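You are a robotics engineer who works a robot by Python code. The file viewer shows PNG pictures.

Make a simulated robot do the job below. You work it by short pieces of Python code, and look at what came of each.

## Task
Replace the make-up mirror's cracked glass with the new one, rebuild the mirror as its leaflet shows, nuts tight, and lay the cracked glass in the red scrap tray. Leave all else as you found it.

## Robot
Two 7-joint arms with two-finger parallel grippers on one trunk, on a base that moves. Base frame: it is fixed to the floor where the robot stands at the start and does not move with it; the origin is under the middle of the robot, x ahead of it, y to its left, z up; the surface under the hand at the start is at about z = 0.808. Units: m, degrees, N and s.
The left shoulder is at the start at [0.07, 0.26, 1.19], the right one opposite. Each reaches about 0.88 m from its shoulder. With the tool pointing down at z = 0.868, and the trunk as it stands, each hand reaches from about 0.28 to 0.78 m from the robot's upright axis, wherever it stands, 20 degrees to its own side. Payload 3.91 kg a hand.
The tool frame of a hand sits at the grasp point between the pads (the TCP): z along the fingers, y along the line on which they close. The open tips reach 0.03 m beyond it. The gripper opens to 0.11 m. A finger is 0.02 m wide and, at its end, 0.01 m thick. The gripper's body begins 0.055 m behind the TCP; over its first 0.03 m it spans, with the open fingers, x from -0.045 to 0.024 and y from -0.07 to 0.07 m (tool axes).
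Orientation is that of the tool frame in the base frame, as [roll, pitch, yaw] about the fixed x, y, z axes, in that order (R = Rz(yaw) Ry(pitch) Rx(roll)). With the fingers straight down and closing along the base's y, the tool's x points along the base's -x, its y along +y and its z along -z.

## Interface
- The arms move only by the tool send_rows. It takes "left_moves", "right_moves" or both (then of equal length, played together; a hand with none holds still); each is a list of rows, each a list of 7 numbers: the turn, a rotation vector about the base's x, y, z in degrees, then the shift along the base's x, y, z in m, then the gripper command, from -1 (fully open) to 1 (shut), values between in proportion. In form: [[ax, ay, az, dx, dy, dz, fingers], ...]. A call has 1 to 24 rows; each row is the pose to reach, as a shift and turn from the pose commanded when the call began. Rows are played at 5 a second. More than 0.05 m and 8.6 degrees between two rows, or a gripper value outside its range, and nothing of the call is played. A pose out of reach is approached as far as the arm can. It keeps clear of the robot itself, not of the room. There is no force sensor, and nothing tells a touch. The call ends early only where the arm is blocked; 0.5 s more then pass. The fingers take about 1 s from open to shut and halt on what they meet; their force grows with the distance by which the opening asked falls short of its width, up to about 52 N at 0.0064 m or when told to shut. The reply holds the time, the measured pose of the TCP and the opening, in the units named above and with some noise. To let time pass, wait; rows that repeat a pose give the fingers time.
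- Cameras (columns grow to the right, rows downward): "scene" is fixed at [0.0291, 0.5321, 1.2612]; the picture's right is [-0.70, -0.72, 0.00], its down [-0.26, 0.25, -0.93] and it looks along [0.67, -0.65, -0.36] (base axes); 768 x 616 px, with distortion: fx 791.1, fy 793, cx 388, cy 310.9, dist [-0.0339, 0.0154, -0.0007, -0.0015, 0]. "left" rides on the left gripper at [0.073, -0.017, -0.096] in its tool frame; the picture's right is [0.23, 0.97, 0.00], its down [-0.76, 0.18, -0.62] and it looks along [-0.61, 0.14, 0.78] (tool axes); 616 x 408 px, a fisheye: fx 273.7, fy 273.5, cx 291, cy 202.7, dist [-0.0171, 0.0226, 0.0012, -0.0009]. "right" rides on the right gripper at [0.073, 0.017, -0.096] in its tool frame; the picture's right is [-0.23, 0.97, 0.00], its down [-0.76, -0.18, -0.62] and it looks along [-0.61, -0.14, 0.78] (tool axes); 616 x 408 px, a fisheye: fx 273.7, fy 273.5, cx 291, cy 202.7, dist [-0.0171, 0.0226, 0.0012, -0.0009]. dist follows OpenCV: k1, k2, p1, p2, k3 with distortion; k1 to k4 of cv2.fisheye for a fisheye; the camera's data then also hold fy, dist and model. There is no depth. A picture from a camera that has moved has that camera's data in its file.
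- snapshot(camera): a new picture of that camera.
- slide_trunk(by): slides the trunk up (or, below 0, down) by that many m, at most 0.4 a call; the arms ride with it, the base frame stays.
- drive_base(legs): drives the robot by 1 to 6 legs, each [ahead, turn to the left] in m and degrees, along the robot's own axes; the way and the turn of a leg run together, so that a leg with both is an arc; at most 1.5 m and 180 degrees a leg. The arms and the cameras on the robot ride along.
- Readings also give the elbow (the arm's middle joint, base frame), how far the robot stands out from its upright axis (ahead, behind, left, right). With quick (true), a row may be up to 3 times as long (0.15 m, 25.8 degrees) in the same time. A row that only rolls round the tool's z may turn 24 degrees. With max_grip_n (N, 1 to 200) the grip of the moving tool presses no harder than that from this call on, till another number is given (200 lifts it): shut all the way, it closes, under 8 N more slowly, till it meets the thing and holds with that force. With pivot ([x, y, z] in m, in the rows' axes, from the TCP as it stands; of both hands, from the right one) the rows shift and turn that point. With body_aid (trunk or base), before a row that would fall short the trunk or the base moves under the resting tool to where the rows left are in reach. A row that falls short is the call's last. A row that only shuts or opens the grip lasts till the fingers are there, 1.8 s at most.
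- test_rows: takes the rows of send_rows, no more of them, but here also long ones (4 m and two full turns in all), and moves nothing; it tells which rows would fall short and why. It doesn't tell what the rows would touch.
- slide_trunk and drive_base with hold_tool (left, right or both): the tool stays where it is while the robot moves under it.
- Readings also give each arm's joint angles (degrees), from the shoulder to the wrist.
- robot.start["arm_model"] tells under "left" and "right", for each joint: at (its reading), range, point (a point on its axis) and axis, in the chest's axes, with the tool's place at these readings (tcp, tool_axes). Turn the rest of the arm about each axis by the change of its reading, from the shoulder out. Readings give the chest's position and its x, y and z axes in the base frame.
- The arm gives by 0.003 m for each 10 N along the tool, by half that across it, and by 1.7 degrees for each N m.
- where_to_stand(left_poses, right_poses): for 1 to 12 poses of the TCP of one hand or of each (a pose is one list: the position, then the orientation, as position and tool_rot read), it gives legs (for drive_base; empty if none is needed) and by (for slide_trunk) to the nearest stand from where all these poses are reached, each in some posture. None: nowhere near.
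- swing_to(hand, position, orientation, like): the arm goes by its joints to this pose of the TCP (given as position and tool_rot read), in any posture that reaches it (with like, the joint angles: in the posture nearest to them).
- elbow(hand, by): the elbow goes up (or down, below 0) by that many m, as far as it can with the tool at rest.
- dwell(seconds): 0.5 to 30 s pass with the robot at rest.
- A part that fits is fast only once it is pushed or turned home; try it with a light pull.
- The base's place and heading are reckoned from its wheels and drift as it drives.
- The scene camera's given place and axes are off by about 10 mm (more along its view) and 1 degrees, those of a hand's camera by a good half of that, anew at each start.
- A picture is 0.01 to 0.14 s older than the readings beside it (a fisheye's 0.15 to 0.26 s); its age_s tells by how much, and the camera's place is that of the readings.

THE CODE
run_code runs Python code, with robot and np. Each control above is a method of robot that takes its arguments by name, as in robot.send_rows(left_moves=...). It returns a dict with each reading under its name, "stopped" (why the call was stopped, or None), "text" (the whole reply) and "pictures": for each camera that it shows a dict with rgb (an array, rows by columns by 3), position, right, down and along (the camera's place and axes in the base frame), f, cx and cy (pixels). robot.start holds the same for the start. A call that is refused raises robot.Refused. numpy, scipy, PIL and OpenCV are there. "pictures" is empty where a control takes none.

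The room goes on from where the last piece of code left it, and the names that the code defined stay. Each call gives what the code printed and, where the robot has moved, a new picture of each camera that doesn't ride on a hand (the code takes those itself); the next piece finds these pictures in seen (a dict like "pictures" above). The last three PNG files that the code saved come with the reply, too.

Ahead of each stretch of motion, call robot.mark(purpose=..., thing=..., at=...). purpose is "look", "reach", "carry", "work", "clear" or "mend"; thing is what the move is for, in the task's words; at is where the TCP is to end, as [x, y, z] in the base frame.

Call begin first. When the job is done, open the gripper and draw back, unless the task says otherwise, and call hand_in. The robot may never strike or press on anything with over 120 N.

Request:
begin()

```text
The code runs in /workdir/runs/start0.
time_s: 0.0
left_position: [0.5574, 0.0548, 1.0393]
left_tool_rot: [180.0, 0.0, 180.0]
left_gripper_width: 0.11
left_joint angles: [110.0, 4.3, -102.0, 79.1, -83.6, 21.5, 163.9]
left_elbow: [0.4307, 0.2592, 1.3145]
right_position: [0.481, -0.4106, 1.0274]
right_tool_rot: [-180.0, 0.0, -180.0]
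right_gripper_width: 0.11
right_joint angles: [129.1, -9.4, 128.8, 110.6, 48.2, 26.1, 172.5]
right_elbow: [0.3767, -0.2222, 1.4142]
trunk travel left (down, up): [-0.7, 0.24]
robot x, y, heading: [-0.0012, -0.0018, -0.0]
stands out: [0.605, 0.284, 0.328, 0.481]
chest position: [0.0006, 0.0009, 1.1897]
chest axes: [[1.0, 0.0, -0.0002], [0.0, 1.0, 0.0001], [0.0002, -0.0001, 1.0]]
at 0 s; pictures: scene
```

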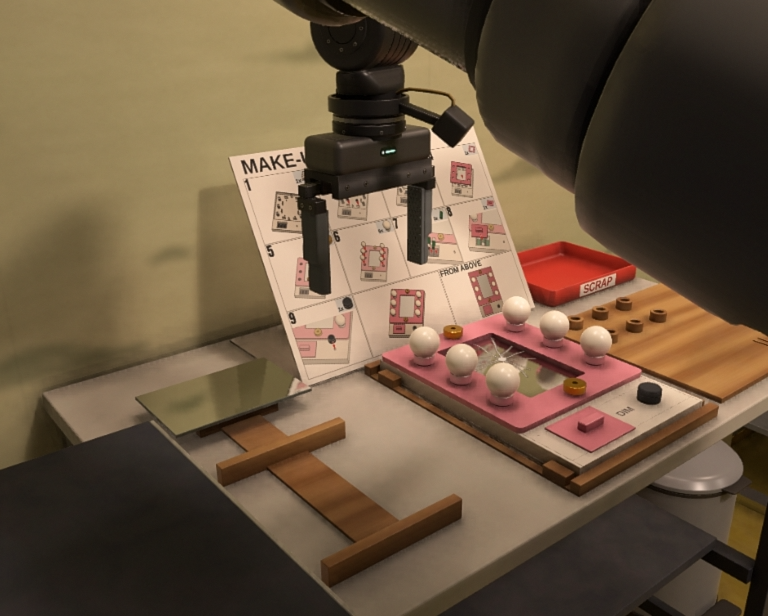

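```python
from PIL import Image
import cv2
print(robot.start.keys())
print(robot.start['arm_model'])
def save(p,name,scale=1):
    im=Image.fromarray(p['rgb'])
    if scale!=1: im=im.resize((int(im.width*scale),int(im.height*scale)),Image.LANCZOS)
    im.save(name)
P={}
for c in ['scene','left','right']:
    r=robot.snapshot(camera=c)
    p=r['pictures'][c]; P[c]=p
    print(c,{k:v for k,v in p.items() if k!='rgb'})
    save(p,c+'.png',2)
print(r['text'])
```

```text
dict_keys(['stopped', 'text', 'time_s', 'left_position', 'left_tool_rot', 'left_gripper_width', 'left_joint angles', 'left_elbow', 'right_position', 'right_tool_rot', 'right_gripper_width', 'right_joint angles', 'right_elbow', 'trunk travel left (down, up)', 'robot x, y, heading', 'stands out', 'chest position', 'chest axes', 'pictures', 'arm_model'])
{'left': {'at': [110.0, 4.3, -101.99, 79.08, -83.65, 21.52, 163.88], 'range': [[-66.0, 170.0], [-23.0, 147.0], [-147.0, 147.0], [2.0, 144.0], [-84.0, 84.0], [-115.0, 115.0], [-172.0, 172.0]], 'point': [[0.0698, 0.1879, 0.0001], [0.0698, 0.2602, 0.0001], [0.1761, 0.2688, 0.0388], [0.4286, 0.2584, 0.1239], [0.5295, 0.0474, 0.1116], [0.5568, 0.0553, 0.0395], [0.5569, 0.0553, -0.0155]], 'axis': [[0.0, -1.0, 0.0001], [-0.3423, 0.0001, 0.9396], [-0.937, -0.075, -0.3413], [0.3202, 0.2071, -0.9244], [-0.8934, -0.2585, -0.3673], [-0.2777, 0.9607, -0.0006], [-0.0007, 0.0005, 1.0]], 'slides': [False, False, False, False, False, False, False], 'tcp': [0.557, 0.0552, -0.1505], 'tool_axes': [[-1.0, -0.0001, -0.0007], [-0.0001, 1.0, -0.0005], [0.0007, -0.0005, -1.0]]}, 'right': {'at': [129.09, -9.39, 128.81, 110.61, 48.16, 26.05, 172.46], 'range': [[-66.0, 170.0], [-23.0, 147.0], [-147.0, 147.0], [2.0, 144.0], [-84.0, 84.0], [-115.0, 115.0], [-172.0, 172.0]], 'point': [[0.0698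, -0.1877, 0.0001], [0.0698, -0.2601, 0.0001], [0.1567, -0.2415, 0.0707], [0.3748, -0.2221, 0.223], [0.4472, -0.4061, 0.0976], [0.4809, -0.4106, 0.0279], [0.481, -0.4106, -0.0271]], 'axis': [[0.0, -1.0, 0.0001], [0.6307, -0.0001, -0.776], [0.7656, 0.1632, 0.6222], [0.4121, 0.6183, -0.6692], [0.8905, -0.1178, 0.4395], [0.1312, 0.9914, 0.0], [0.0003, 0.0, -1.0]], 'slides': [False, False, False, False, False, False, False], 'tcp': [0.481, -0.4106, -0.1621], 'tool_axes': [[-1.0, -0.0001, -0.0003], [-0.0001, 1.0, 0.0], [0.0003, 0.0, -1.0]]}}
scene {'position': array([0.0291, 0.5321, 1.2612]), 'right': array([-0.6969, -0.7172,  0.    ]), 'down': array([-0.2605,  0.2531, -0.9317]), 'along': array([ 0.6682, -0.6493, -0.3632]), 'f': 791.1, 'cx': 388.0, 'cy': 310.9, 'fy': 793.0, 'dist': array([-0.0339,  0.0154, -0.0007, -0.0015,  0.    ]), 'model': 'radial', 'age_s': 0.051}
left {'position': array([0.4859, 0.0386, 1.1346]), 'right': array([-0.2282,  0.9736, -0.    ]), 'down': array([0.7609, 0.1784, 0.6239]), 'along': array([ 0.6074,  0.1423, -0.7815]), 'f': 273.7, 'cx': 291.0, 'cy': 202.7, 'fy': 273.5, 'dist': array([-0.0171,  0.0226,  0.0012, -0.0009]), 'model': 'fisheye', 'age_s': 0.198}
right {'position': array([ 0.4094, -0.3941,  1.1221]), 'right': array([2.256e-01, 9.742e-01, 2.000e-04]), 'down': array([ 0.7608, -0.1763,  0.6246]), 'along': array([ 0.6086, -0.1407, -0.7809]), 'f': 273.7, 'cx': 291.0, 'cy': 202.7, 'fy': 273.5, 'dist': array([-0.0171,  0.0226,  0.0012, -0.0009]), 'model': 'fisheye', 'age_s': 0.165}
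taken
at 0 s; pictures: scene.png, left.png, right.png
```

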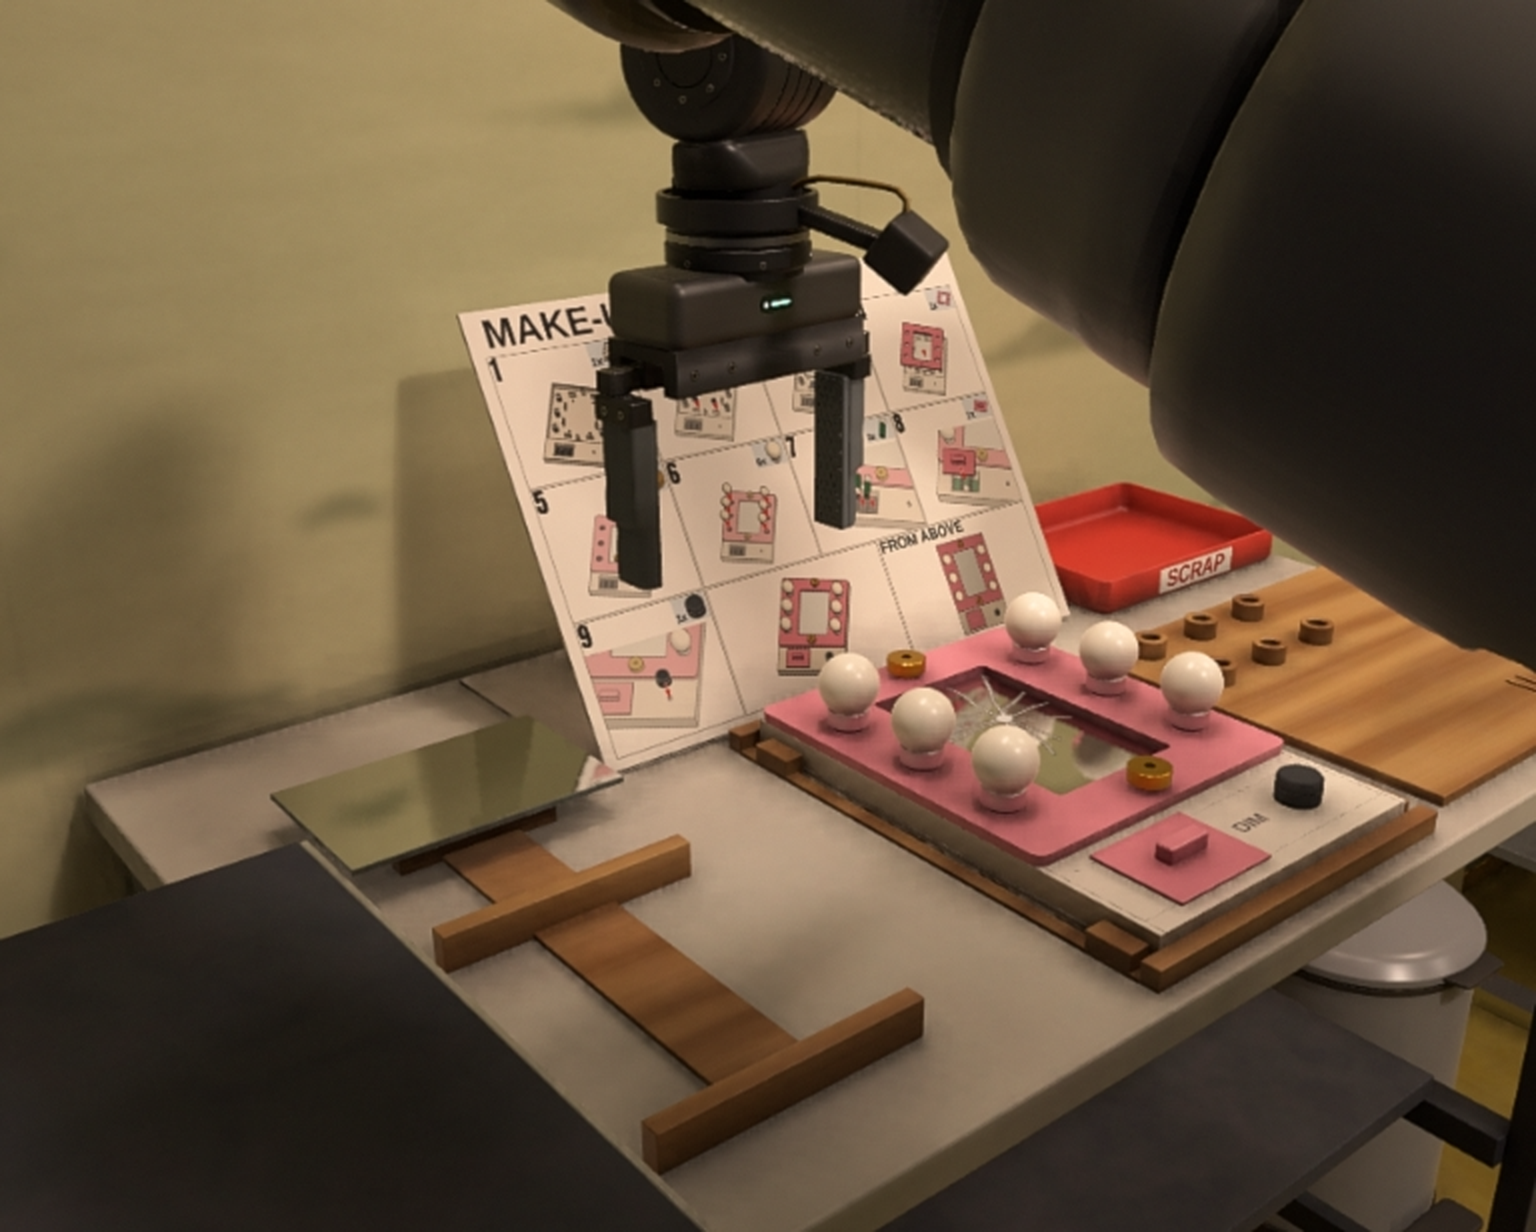

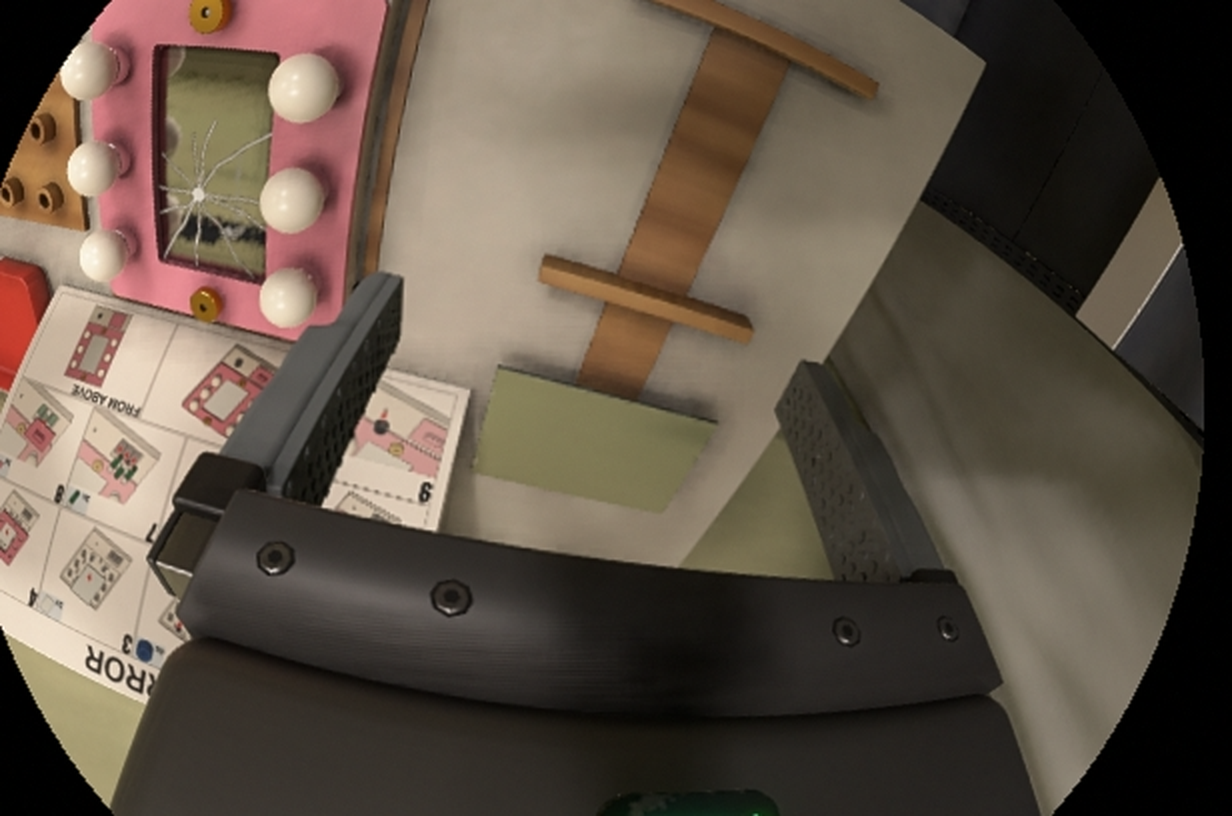

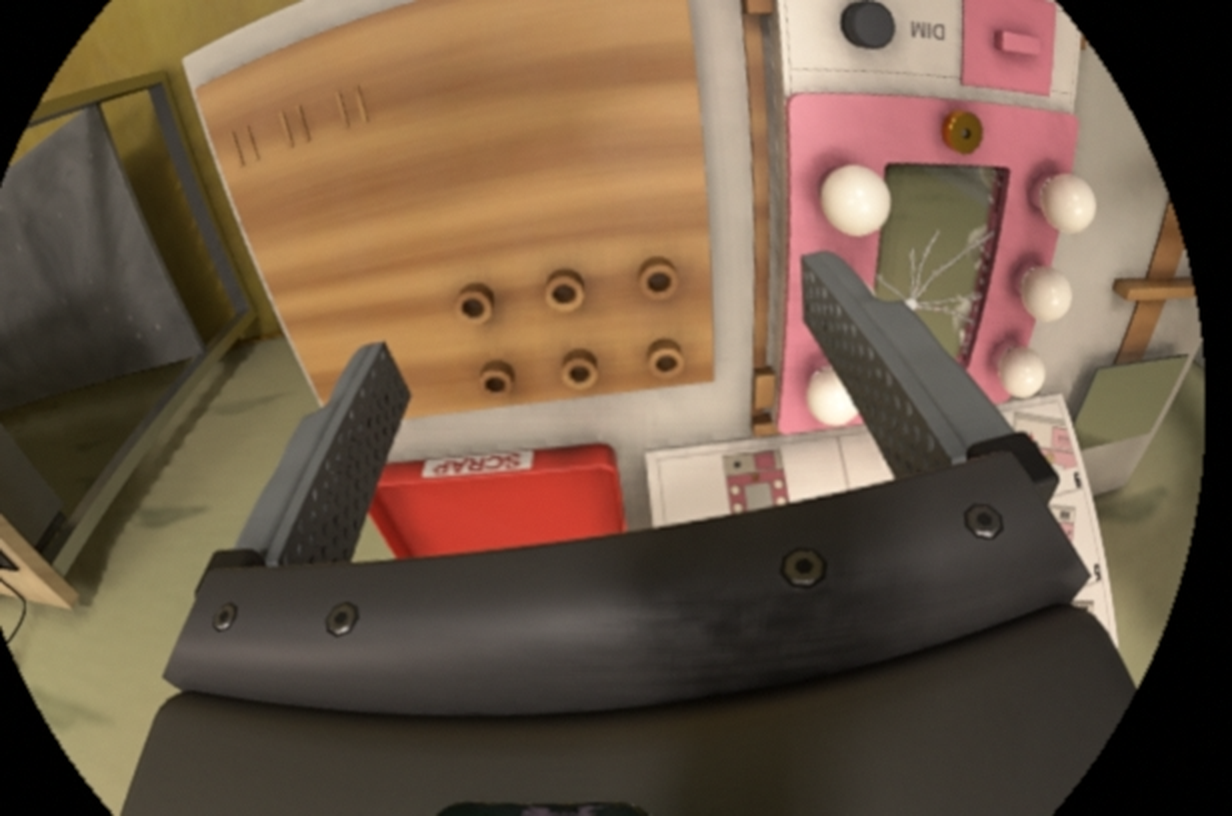

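```python
from scipy.spatial.transform import Rotation as Rot
def Rcam(p): return np.array([p['right'],p['down'],p['along']])
def Kof(p): return np.array([[p['f'],0,p['cx']],[0,p['fy'],p['cy']],[0,0,1.]])
def proj(p,X):
    X=np.atleast_2d(np.array(X,float)); c=(X-p['position'])@Rcam(p).T
    if p['model']=='fisheye':
        r=np.hypot(c[:,0],c[:,1]); th=np.arctan2(r,c[:,2]); k=p['dist']
        td=th*(1+k[0]*th**2+k[1]*th**4+k[2]*th**6+k[3]*th**8)
        s=td/np.maximum(r,1e-12)
        return np.stack([p['f']*c[:,0]*s+p['cx'],p['fy']*c[:,1]*s+p['cy']],1)
    x=c[:,0]/c[:,2];y=c[:,1]/c[:,2];k1,k2,p1,p2,k3=p['dist'];r2=x*x+y*y
    d=1+k1*r2+k2*r2**2+k3*r2**3
    xd=x*d+2*p1*x*y+p2*(r2+2*x*x); yd=y*d+p1*(r2+2*y*y)+2*p2*x*y
    return np.stack([p['f']*xd+p['cx'],p['fy']*yd+p['cy']],1)
def ray(p,uv):
    uv=np.atleast_2d(np.array(uv,float))
    if p['model']=='fisheye':
        x=(uv[:,0]-p['cx'])/p['f'];y=(uv[:,1]-p['cy'])/p['fy'];td=np.hypot(x,y);th=td.copy();k=p['dist']
        for i in range(20):
            th=td/(1+k[0]*th**2+k[1]*th**4+k[2]*th**6+k[3]*th**8)
        s=np.sin(th)/np.maximum(td,1e-12)
        c=np.stack([x*s,y*s,np.cos(th)],1)
    else:
        n=cv2.undistortPoints(uv.reshape(-1,1,2),Kof(p),np.array(p['dist'])).reshape(-1,2)
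        c=np.c_[n,np.ones(len(n))]; c/=np.linalg.norm(c,axis=1)[:,None]
    d=c@np.linalg.inv(Rcam(p)).T
    return d/np.linalg.norm(d,axis=1)[:,None]
def onz(p,uv,z):
    d=ray(p,uv); t=(z-p['position'][2])/d[:,2]
    return p['position']+d*t[:,None]
def tri(obs):
    A=np.zeros((3,3));b=np.zeros(3);L=[]
    for p,uv in obs:
        d=ray(p,uv)[0];M=np.eye(3)-np.outer(d,d);A+=M;b+=M@p['position'];L.append((M,p['position']))
    X=np.linalg.solve(A,b)
    return X,[round(float(np.linalg.norm(M@(X-o))),4) for M,o in L]
def plane_view(p,O,U,V,w,h,res):
    # O top-left, U right unit, V down unit
    a=np.arange(int(w/res))*res;b=np.arange(int(h/res))*res
    A,B=np.meshgrid(a,b)
    X=np.array(O)+A.reshape(-1,1)*np.array(U)+B.reshape(-1,1)*np.array(V)
    uv=proj(p,X).reshape(len(b),len(a),2).astype(np.float32)
    return cv2.remap(p['rgb'],uv[...,0],uv[...,1],cv2.INTER_CUBIC)
def top(p,z,x0,x1,y0,y1,res=0.0005,grid=0.05,name=None):
    im=plane_view(p,[x1,y1,z],[0,-1,0],[-1,0,0],y1-y0,x1-x0,res).copy()
    if grid:
        for x in np.arange(np.ceil(x0/grid)*grid,x1,grid):
            v=int(round((x1-x)/res)); cv2.line(im,(0,v),(12,v),(0,255,255),1); cv2.putText(im,'%.3f'%x,(14,v+4),0,0.4,(0,255,255),1)
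            for y in np.arange(np.ceil(y0/grid)*grid,y1,grid):
                u=int(round((y1-y)/res)); cv2.drawMarker(im,(u,v),(0,255,255),cv2.MARKER_CROSS,5,1)
        for y in np.arange(np.ceil(y0/grid)*grid,y1,grid):
            u=int(round((y1-y)/res)); cv2.line(im,(u,0),(u,12),(0,255,255),1); cv2.putText(im,'%.3f'%y,(u-20,24),0,0.4,(0,255,255),1)
    if name: Image.fromarray(im).save(name)
    return im
def crop(p,u0,v0,u1,v1,s,name=None,rot=False):
    im=cv2.resize(p['rgb'][v0:v1,u0:u1],None,fx=s,fy=s,interpolation=cv2.INTER_CUBIC)
    if rot: im=im[::-1,::-1]
    if name: Image.fromarray(np.ascontiguousarray(im)).save(name)
    return im
def snap(c,n=1):
    p=robot.snapshot(camera=c)['pictures'][c]
    if n>1:
        acc=p['rgb'].astype(float)
        for i in range(n-1): acc+=robot.snapshot(camera=c)['pictures'][c]['rgb']
        p=dict(p);p['rgb']=np.clip(acc/n+.5,0,255).astype(np.uint8)
    return p
for c in P: P[c]=snap(c,5)
P0=dict(P)
crop(P['scene'],220,120,550,390,4.5,'a.png')
crop(P['left'],0,130,250,360,5,'b.png',True)
crop(P['scene'],350,230,768,510,3.5,'c.png')
```

```text
at 0 s; pictures: a.png, b.png, c.png
```

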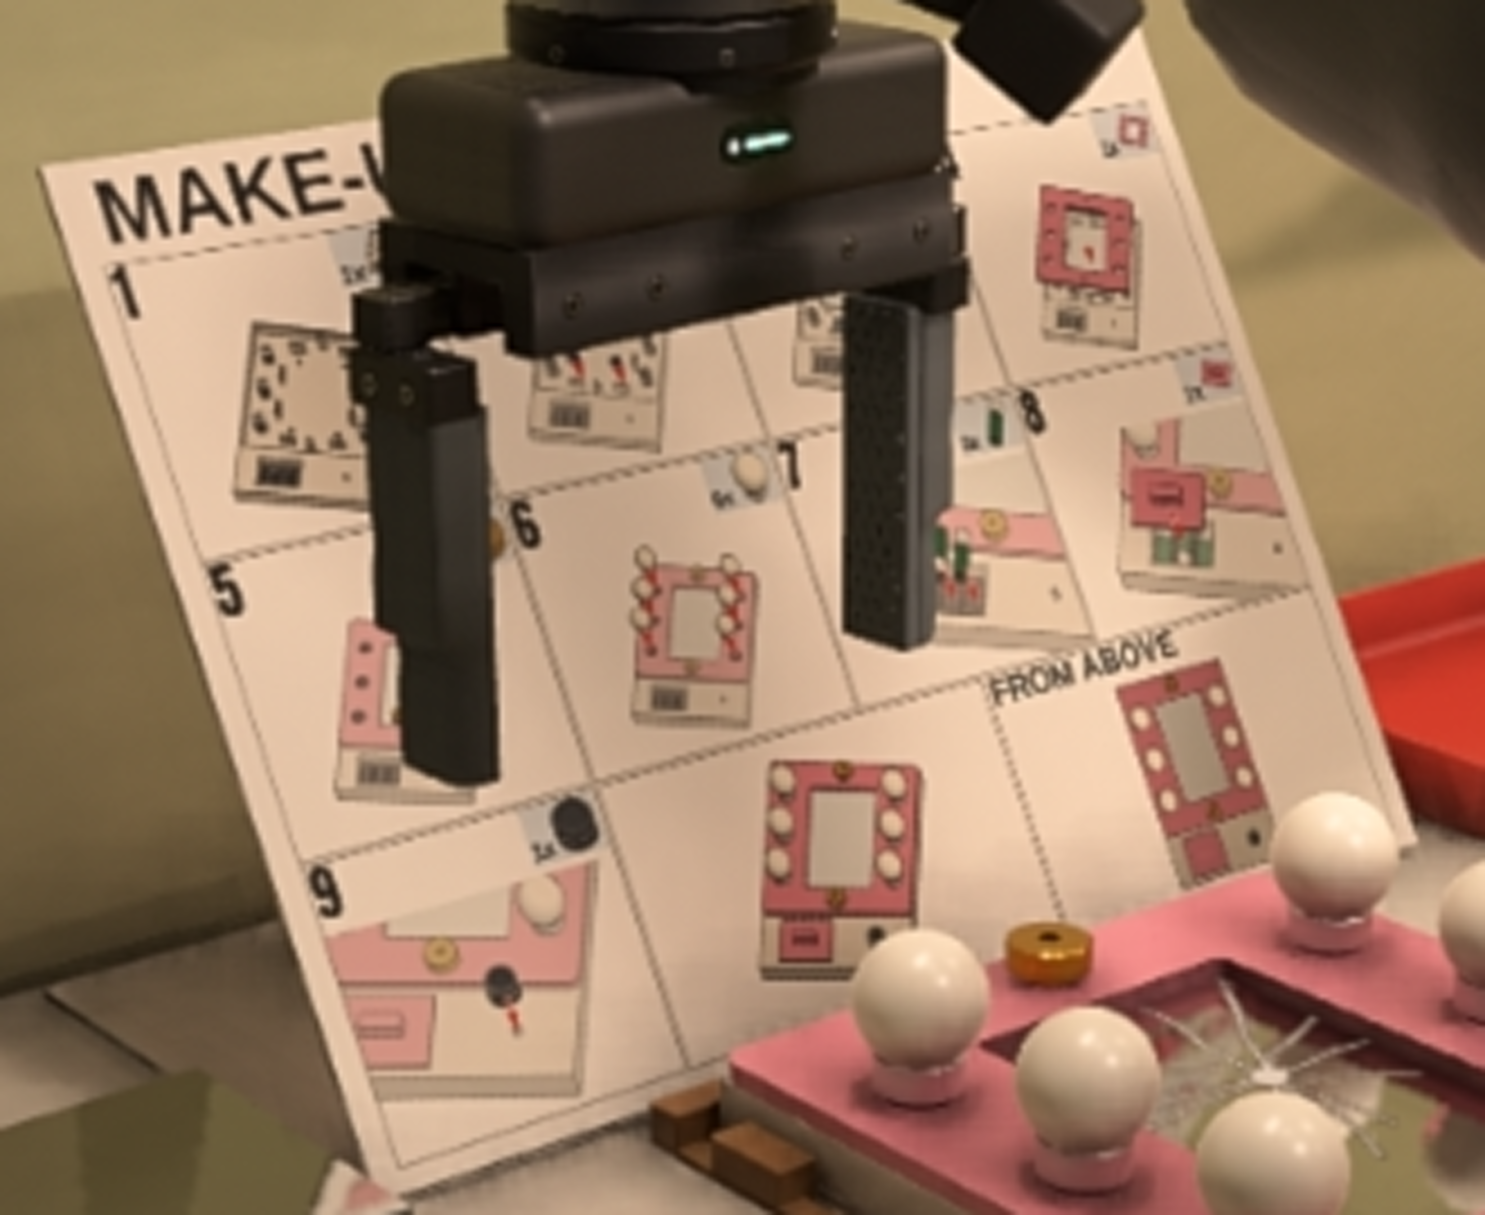

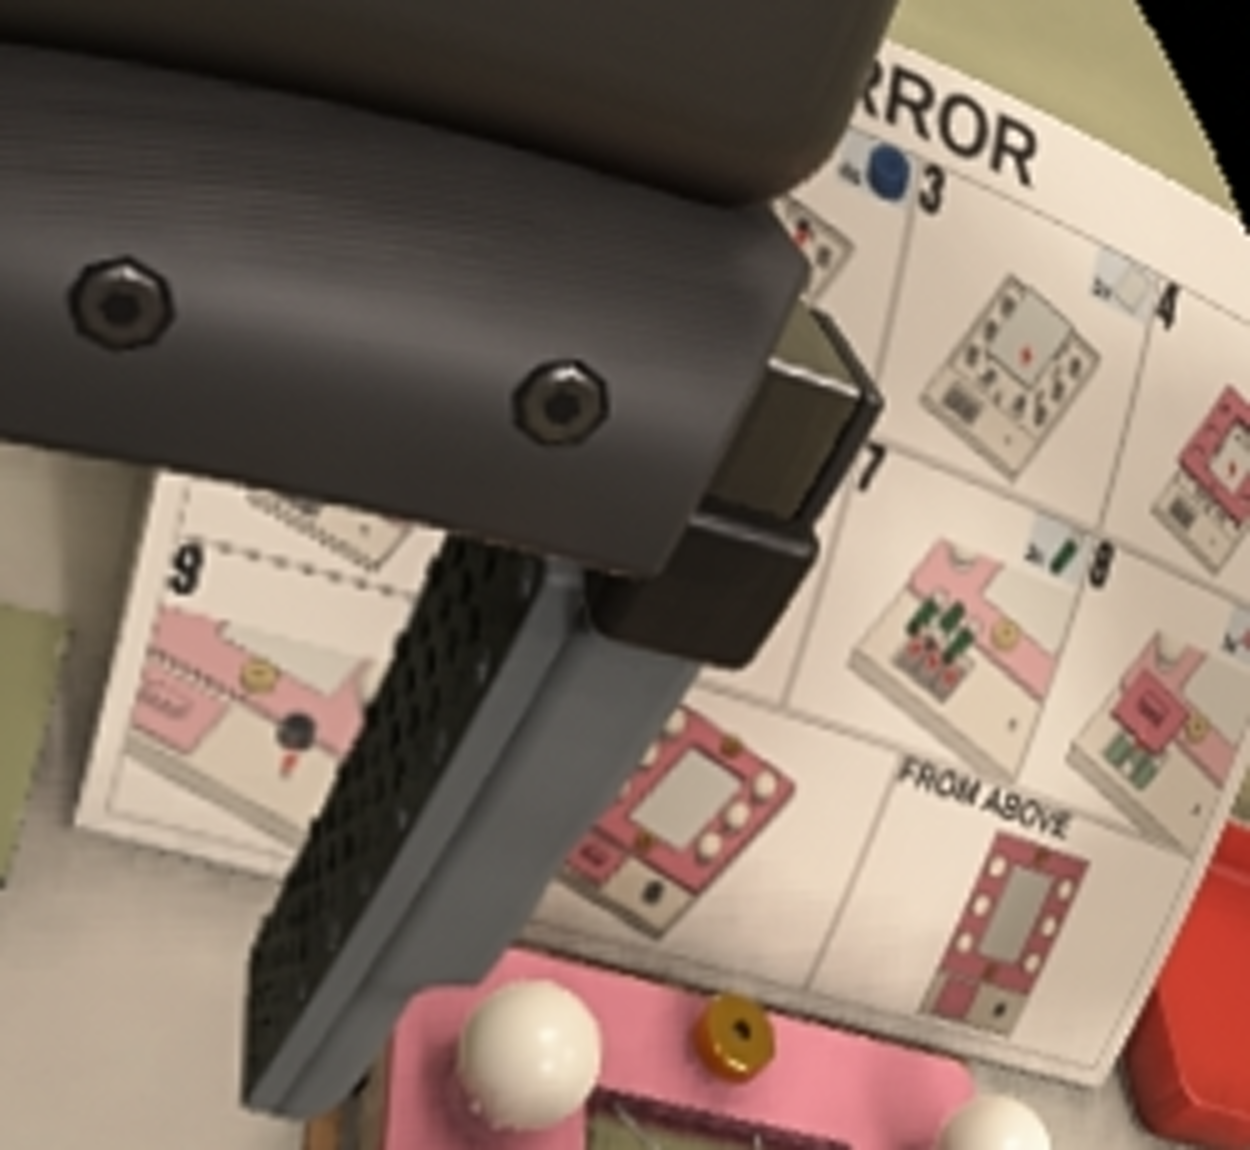

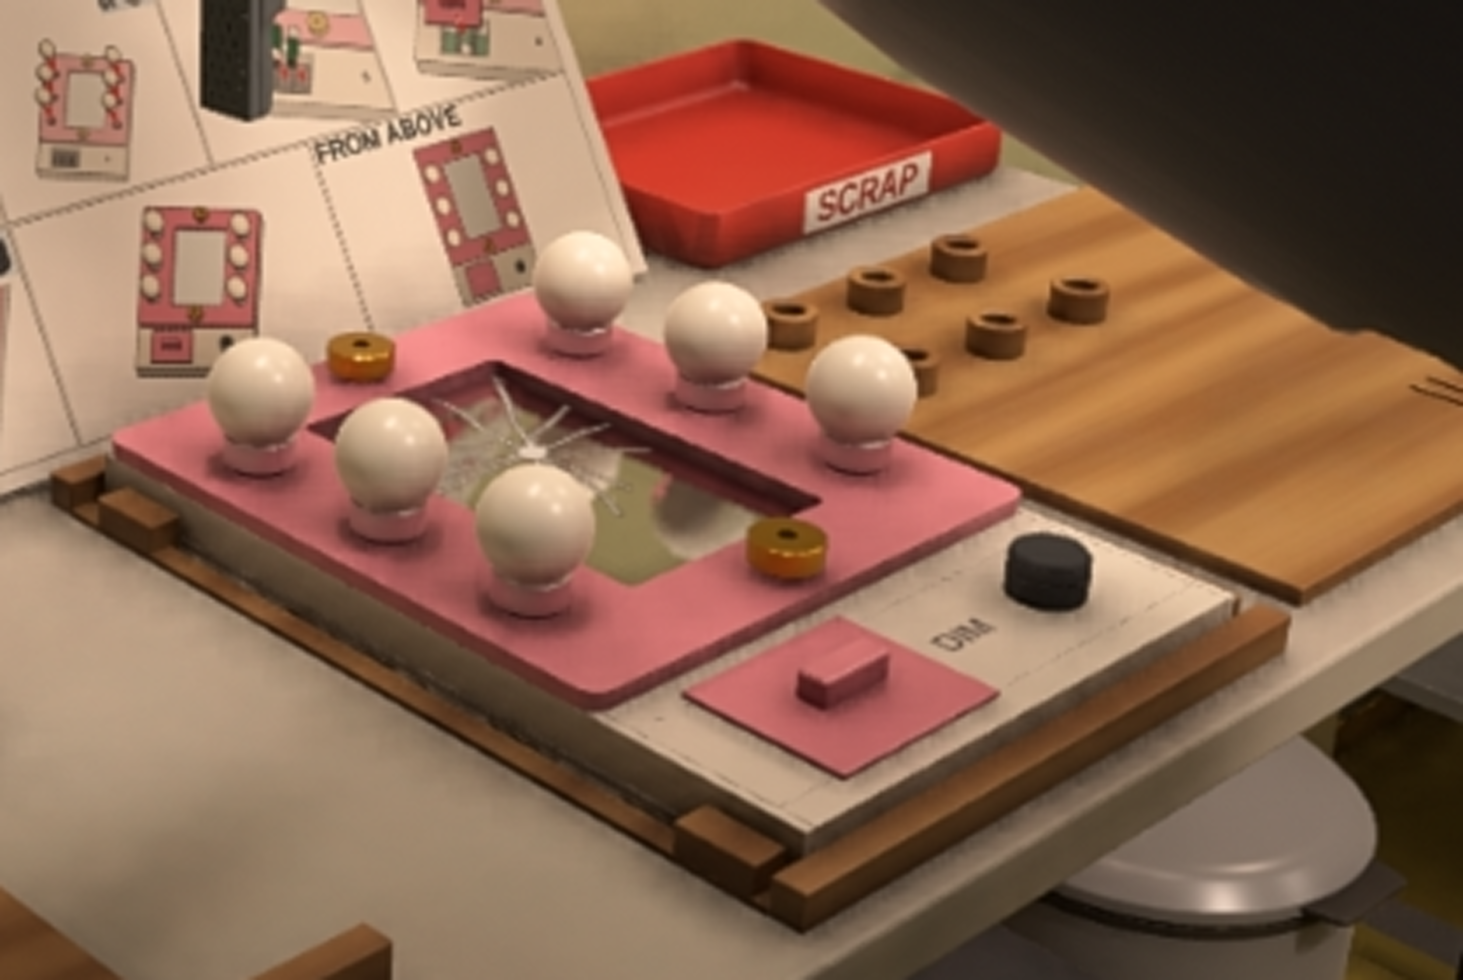

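```python
crop(P['left'],20,0,230,190,6,'a.png')
crop(P['right'],370,0,580,230,5,'b.png')
crop(P['scene'],360,280,680,460,5,'c.png')
```

```text
at 0 s; pictures: a.png, b.png, c.png
```

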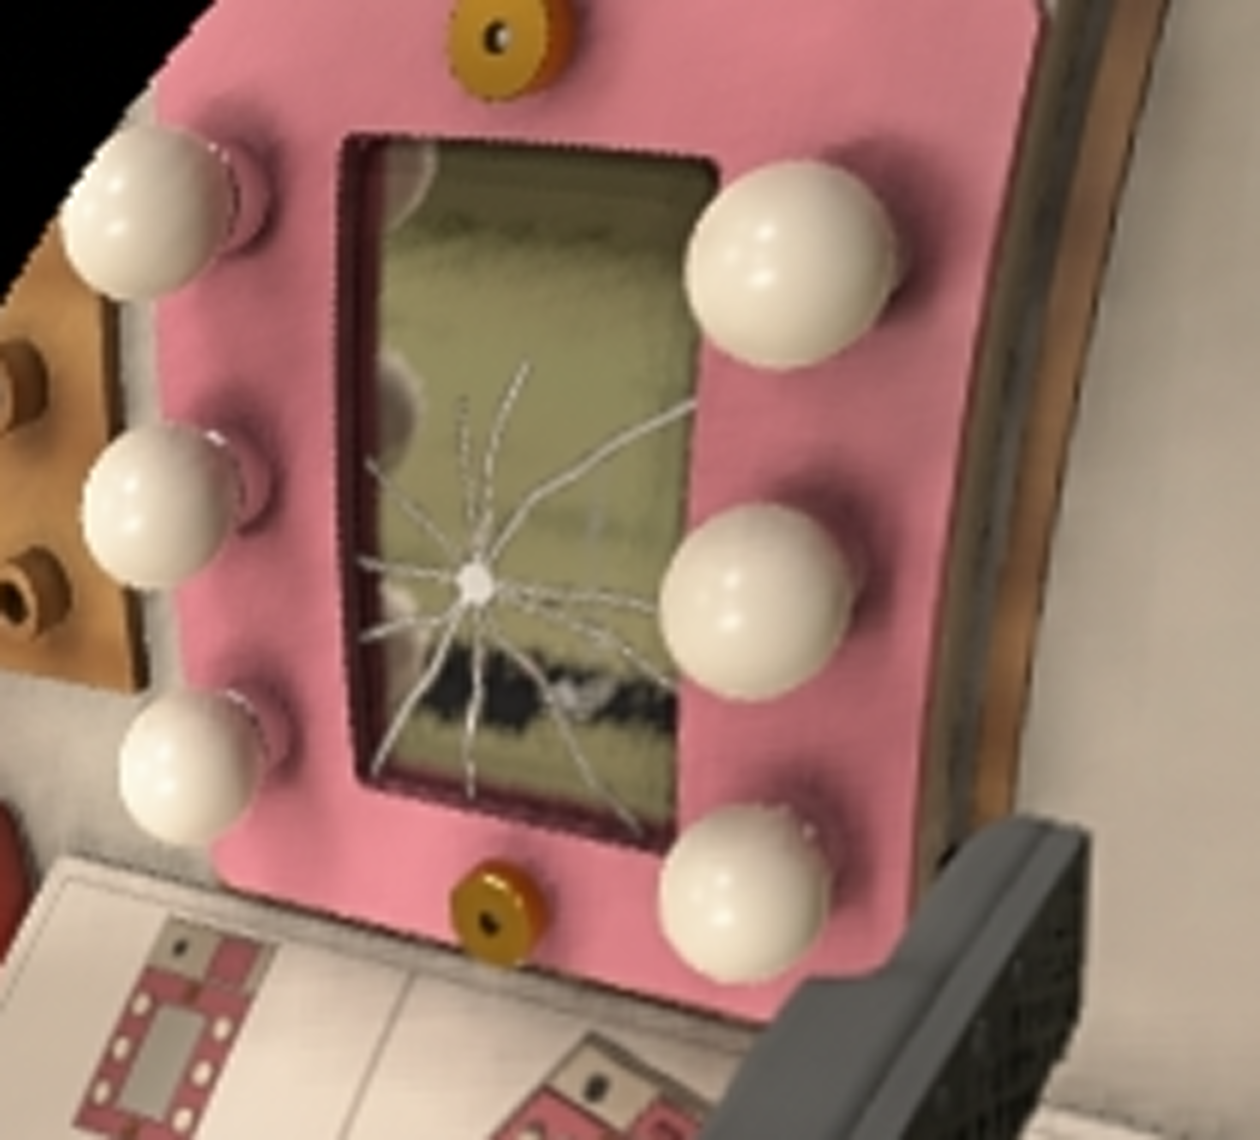

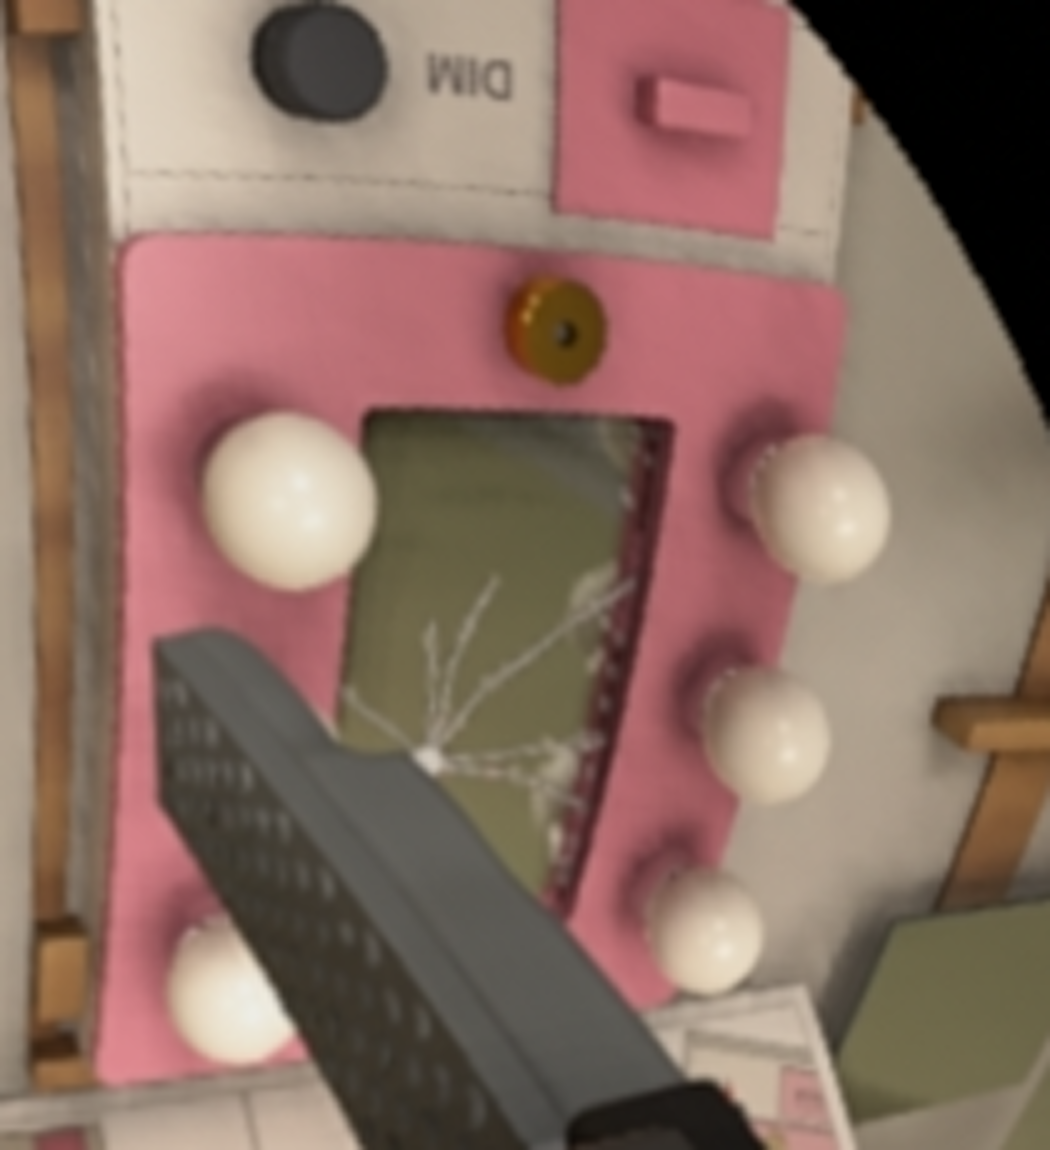

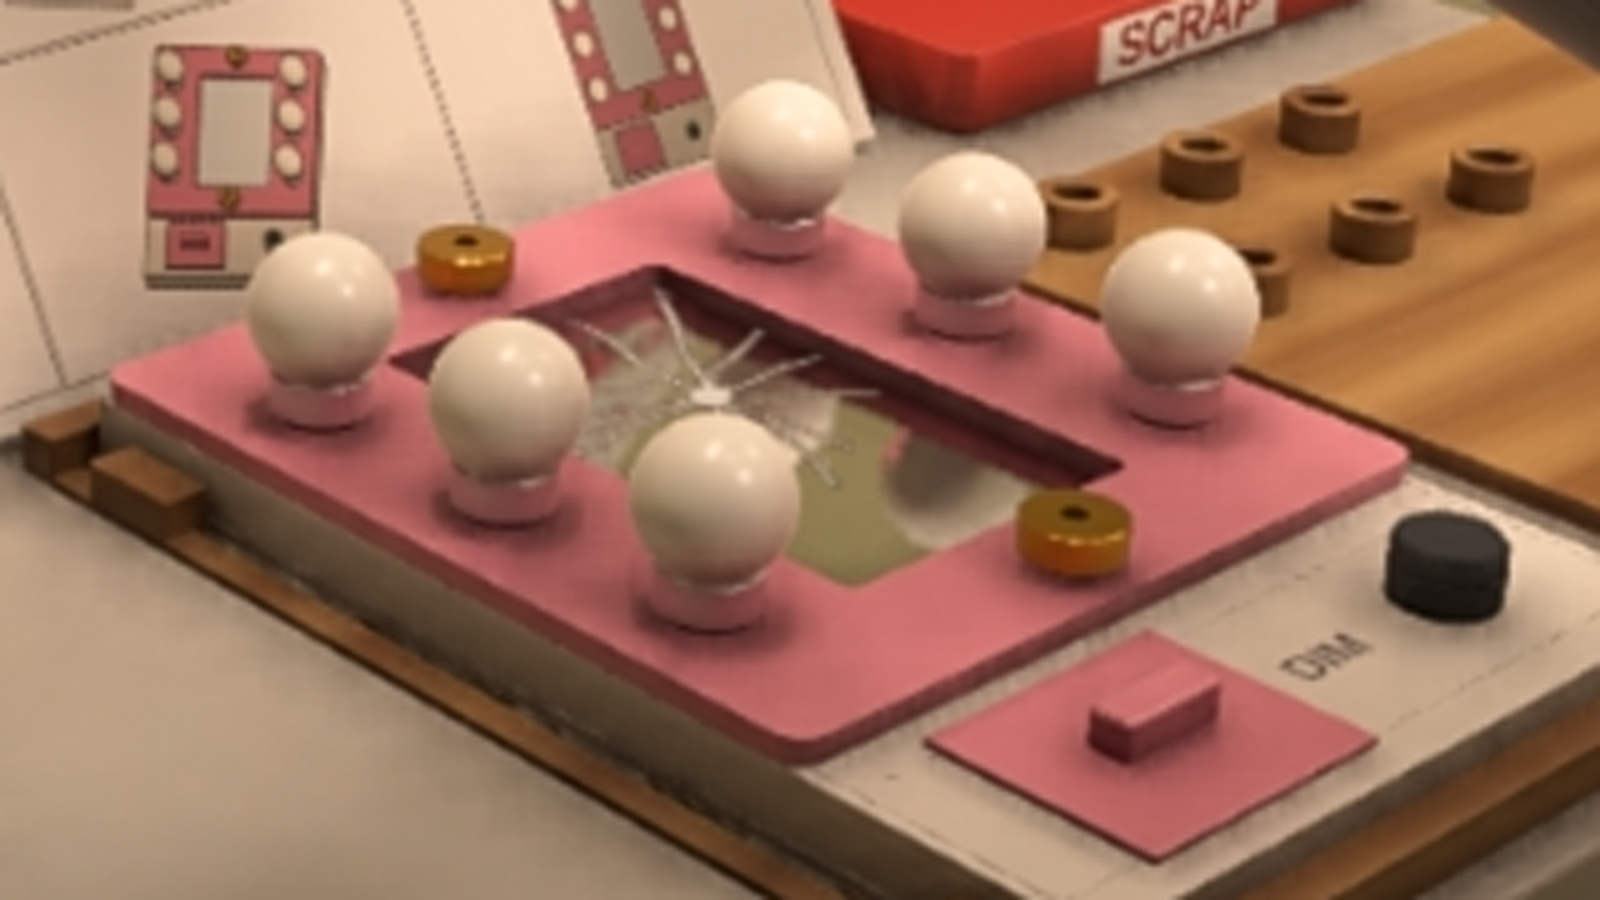

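```python
def cp(u0,v0,s): return lambda U,V:(u0+(U+.5)/s-.5,v0+(V+.5)/s-.5)
l=cp(20,0,6);r_=cp(370,0,5);s=cp(360,280,5)
obs={
'R1':dict(left=l(147,213),right=r_(290,502),scene=s(1181,306)),
'R2':dict(left=l(160,507),scene=s(972,225)),
'R3':dict(left=l(190,768),right=r_(240,990),scene=s(783,150)),
'L1':dict(left=l(790,264),right=r_(821,510),scene=s(714,497)),
'L2':dict(left=l(757,602),right=r_(767,736),scene=s(509,398)),
'L3':dict(left=l(744,893),right=r_(705,932),scene=s(323,308)),
'nutN':dict(left=l(497,37),right=r_(564,332),scene=s(1075,513)),
'nutF':dict(left=l(490,922),scene=s(466,241)),
'crack':dict(left=l(474,583),right=r_(430,760),scene=s(711,396)),
'wRN':dict(left=l(343,133),right=r_(365,408),scene=s(1125,465)),
'wLN':dict(left=l(720,158),right=r_(676,420),scene=s(855,587)),
'wRF':dict(left=l(355,782),scene=s(655,264)),
'wLF':dict(left=l(675,855),scene=s(388,358)),
}
for k,o in obs.items():
    X,e=tri([(P[c],uv) for c,uv in o.items()])
    out=f"{k} {X.round(4)} {e}"
    if 'right' in o:
        X2,e2=tri([(P[c],o[c]) for c in ['left','right']]); out+=f"  LR {X2.round(4)} {e2}"
    print(out)
top(P['left'],0.808,0.25,0.85,-0.45,0.35,0.0007,name='a.png')
top(P['right'],0.808,0.25,0.85,-0.75,0.05,0.0007,name='b.png')
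top(P['scene'],0.808,0.2,0.9,-0.75,0.35,0.0008,name='c.png')
```

```text
R1 [ 0.5077 -0.2728  0.8623] [0.0157, 0.0027, 0.0171]  LR [ 0.5161 -0.2657  0.8515] [0.0018, 0.0018]
R2 [ 0.573  -0.2786  0.8619] [0.0166, 0.0166]
R3 [ 0.6366 -0.2802  0.8655] [0.017, 0.0012, 0.0167]  LR [ 0.6497 -0.275   0.8522] [0.0001, 0.0001]
L1 [ 0.5213 -0.1082  0.8634] [0.0129, 0.0014, 0.0131]  LR [ 0.5278 -0.1003  0.855 ] [0.0019, 0.0019]
L2 [ 0.5858 -0.1126  0.865 ] [0.0133, 0.0025, 0.013]  LR [ 0.5942 -0.1046  0.8553] [0.001, 0.001]
L3 [ 0.6498 -0.1175  0.8664] [0.0133, 0.0034, 0.0123]  LR [ 0.6604 -0.1101  0.8556] [0.0002, 0.0002]
nutN [ 0.4789 -0.1883  0.8454] [0.0141, 0.0015, 0.0149]  LR [ 0.4852 -0.1806  0.8361] [0.0025, 0.0025]
nutF [ 0.6577 -0.1772  0.8701] [0.0132, 0.0132]
crack [ 0.6004 -0.2083  0.8293] [0.0147, 0.0014, 0.0146]  LR [ 0.6104 -0.2018  0.8177] [0.0011, 0.0011]
wRN [ 0.4972 -0.2382  0.8343] [0.0145, 0.0022, 0.0157]  LR [ 0.5045 -0.2314  0.8239] [0.0018, 0.0018]
wLN [ 0.505  -0.1402  0.8351] [0.0135, 0.0017, 0.0142]  LR [ 0.5116 -0.1324  0.8259] [0.0017, 0.0017]
wRF [ 0.6407 -0.2329  0.8494] [0.0146, 0.0146]
wLF [ 0.6431 -0.1334  0.8563] [0.0122, 0.0122]
at 0 s; pictures: a.png, b.png, c.png
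```

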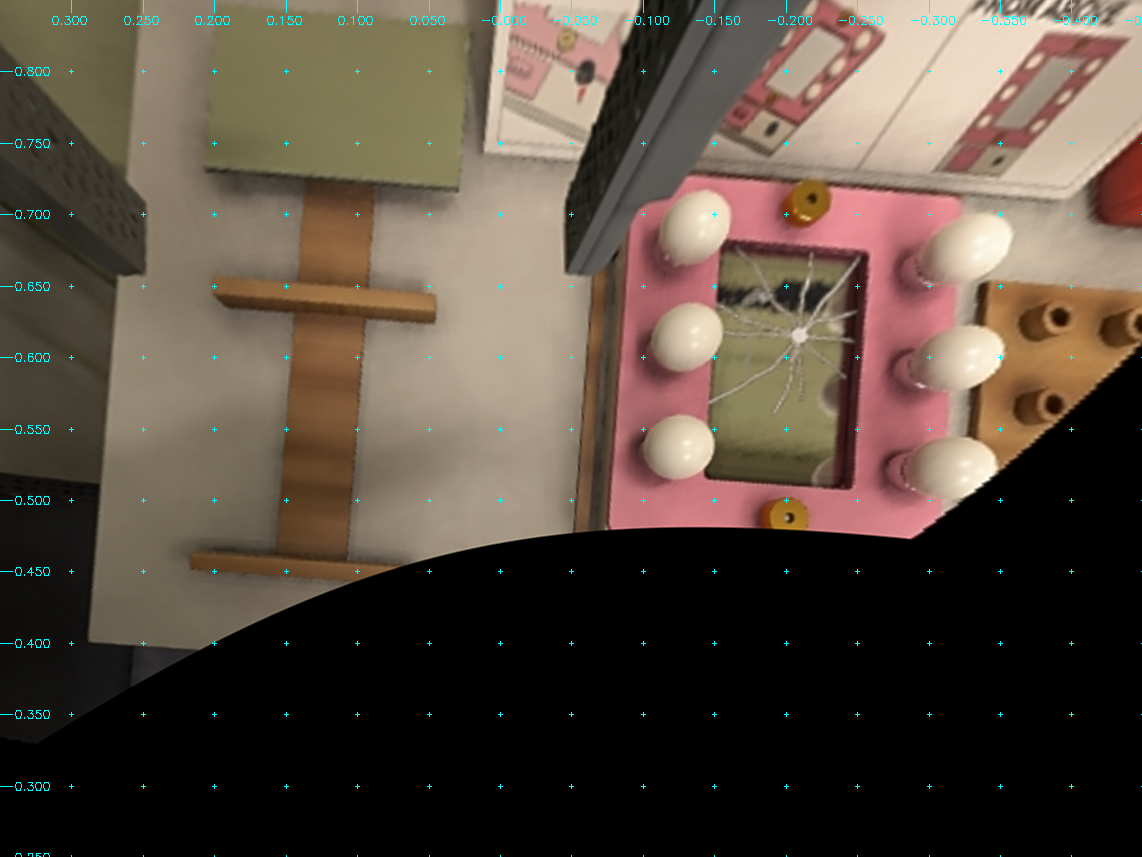

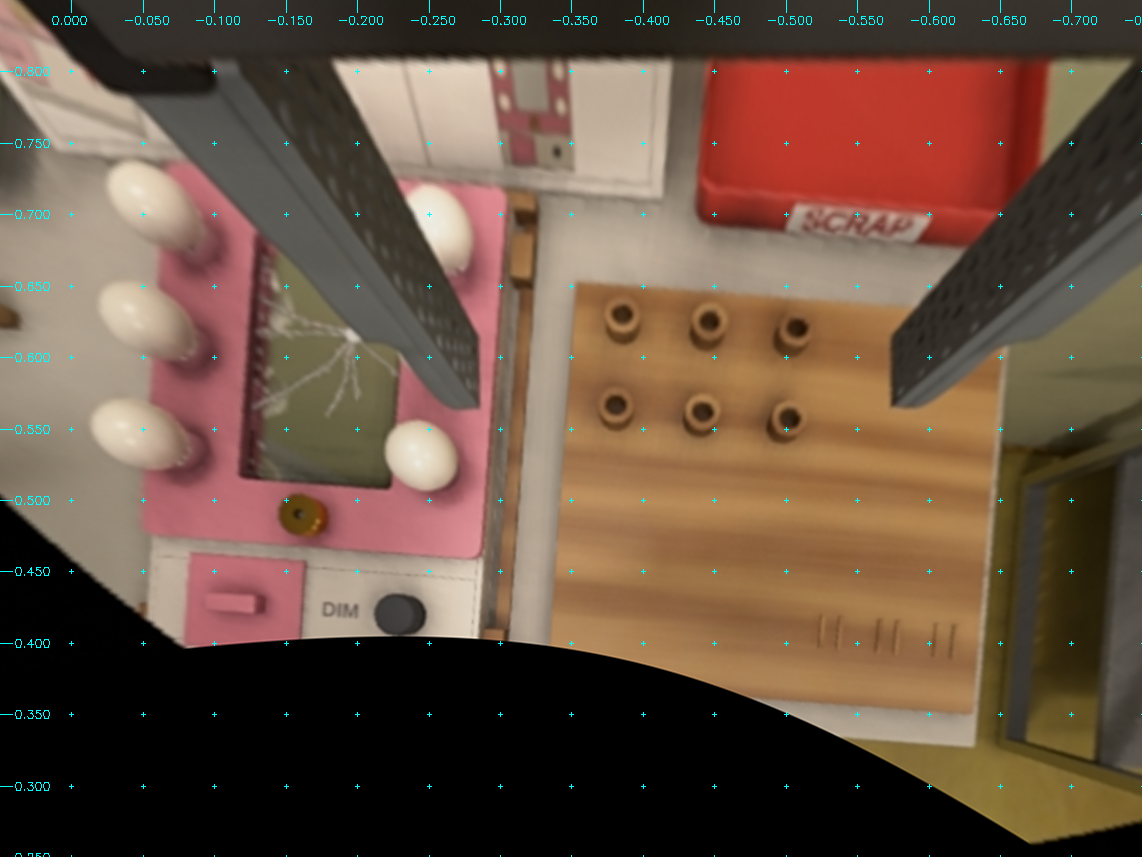

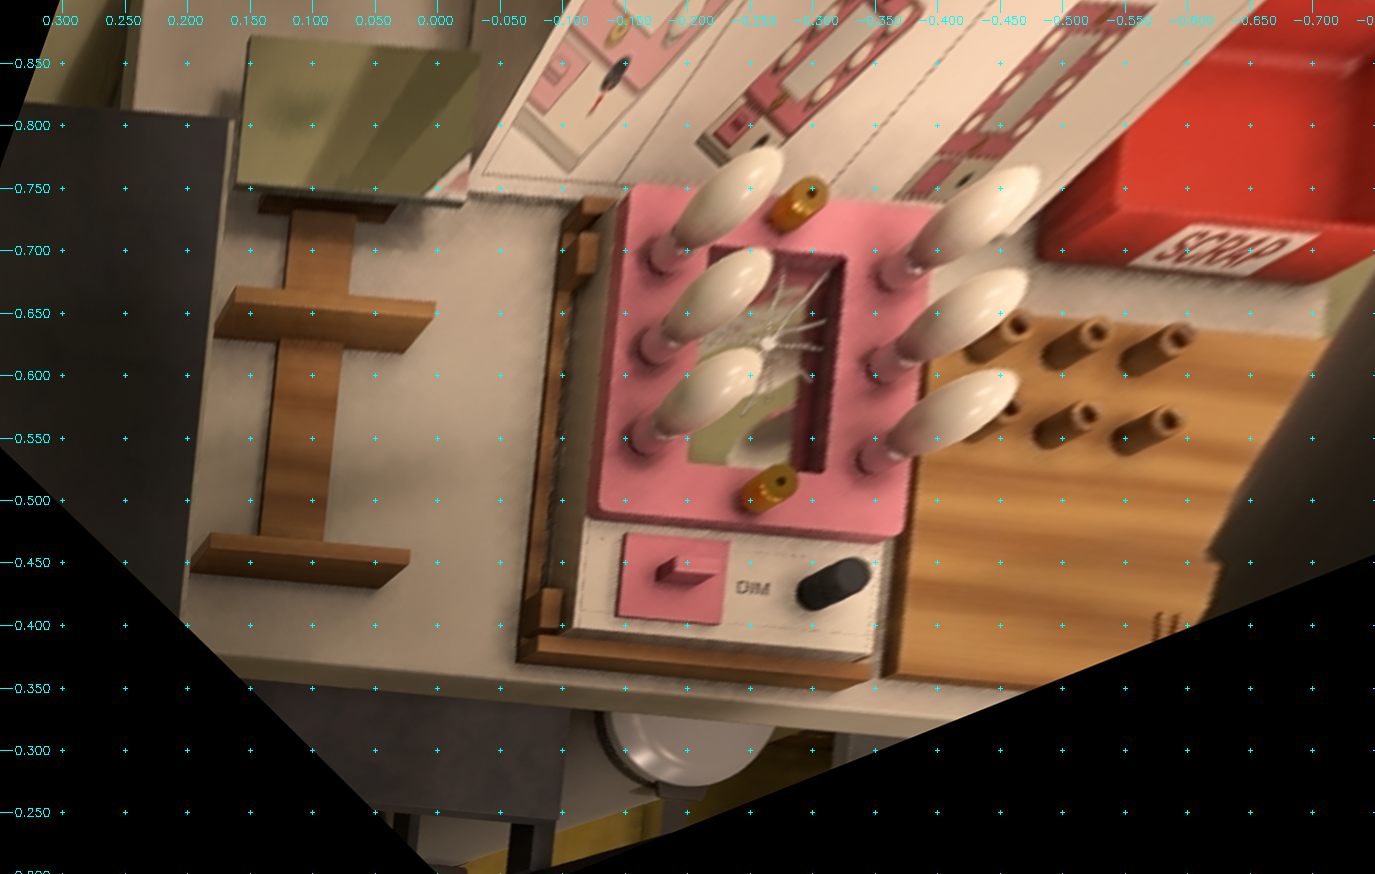

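```python
rs=[robot.snapshot(camera='right') for i in range(6)]
print(rs[0].keys())
for r in rs:
    p=r['pictures']['right']; print(p['position'],p['along'],p['right'])
print(rs[0]['text'])
crop(P['right'],90,100,560,330,3.3,'a.png')
crop(P['left'],60,110,530,340,3.3,'b.png')
crop(P['scene'],120,330,480,600,4,'c.png')
print(robot.where_to_stand(right_poses=[[0.77,-0.53,0.83,180,0,180]])['text'])
print(robot.where_to_stand(left_poses=[[0.77,0.11,0.84,180,0,-94]])['text'])
print(robot.where_to_stand(left_poses=[[0.77,0.11,0.84,180,0,86]])['text'])
print(robot.where_to_stand(right_poses=[[0.62,-0.51,0.86,180,0,180],[0.69,-0.2,0.86,180,0,180],[0.66,-0.11,0.87,180,0,180]])['text'])
```

```text
dict_keys(['stopped', 'text', 'taken', 'pictures'])
[ 0.4094 -0.3941  1.1221] [ 0.6086 -0.1407 -0.7809] [2.256e-01 9.742e-01 2.000e-04]
[ 0.4094 -0.3941  1.1221] [ 0.6086 -0.1407 -0.7809] [2.256e-01 9.742e-01 2.000e-04]
[ 0.4094 -0.3941  1.1221] [ 0.6086 -0.1407 -0.7809] [2.256e-01 9.742e-01 2.000e-04]
[ 0.4094 -0.3941  1.1221] [ 0.6086 -0.1407 -0.7809] [2.256e-01 9.742e-01 2.000e-04]
[ 0.4094 -0.3941  1.1221] [ 0.6086 -0.1407 -0.7809] [2.256e-01 9.742e-01 2.000e-04]
[ 0.4094 -0.3941  1.1221] [ 0.6086 -0.1407 -0.7809] [2.256e-01 9.742e-01 2.000e-04]
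taken
legs: [[0.0, -18.4], [0.2372, 0.0], [0.0, 18.4]]
by: 0.0
legs: [[0.225, 0.0]]
by: 0.0
legs: [[0.225, 0.0]]
by: 0.0
legs: [[0.075, 0.0]]
by: -0.1
at 0 s; pictures: scene, a.png, b.png, c.png
```

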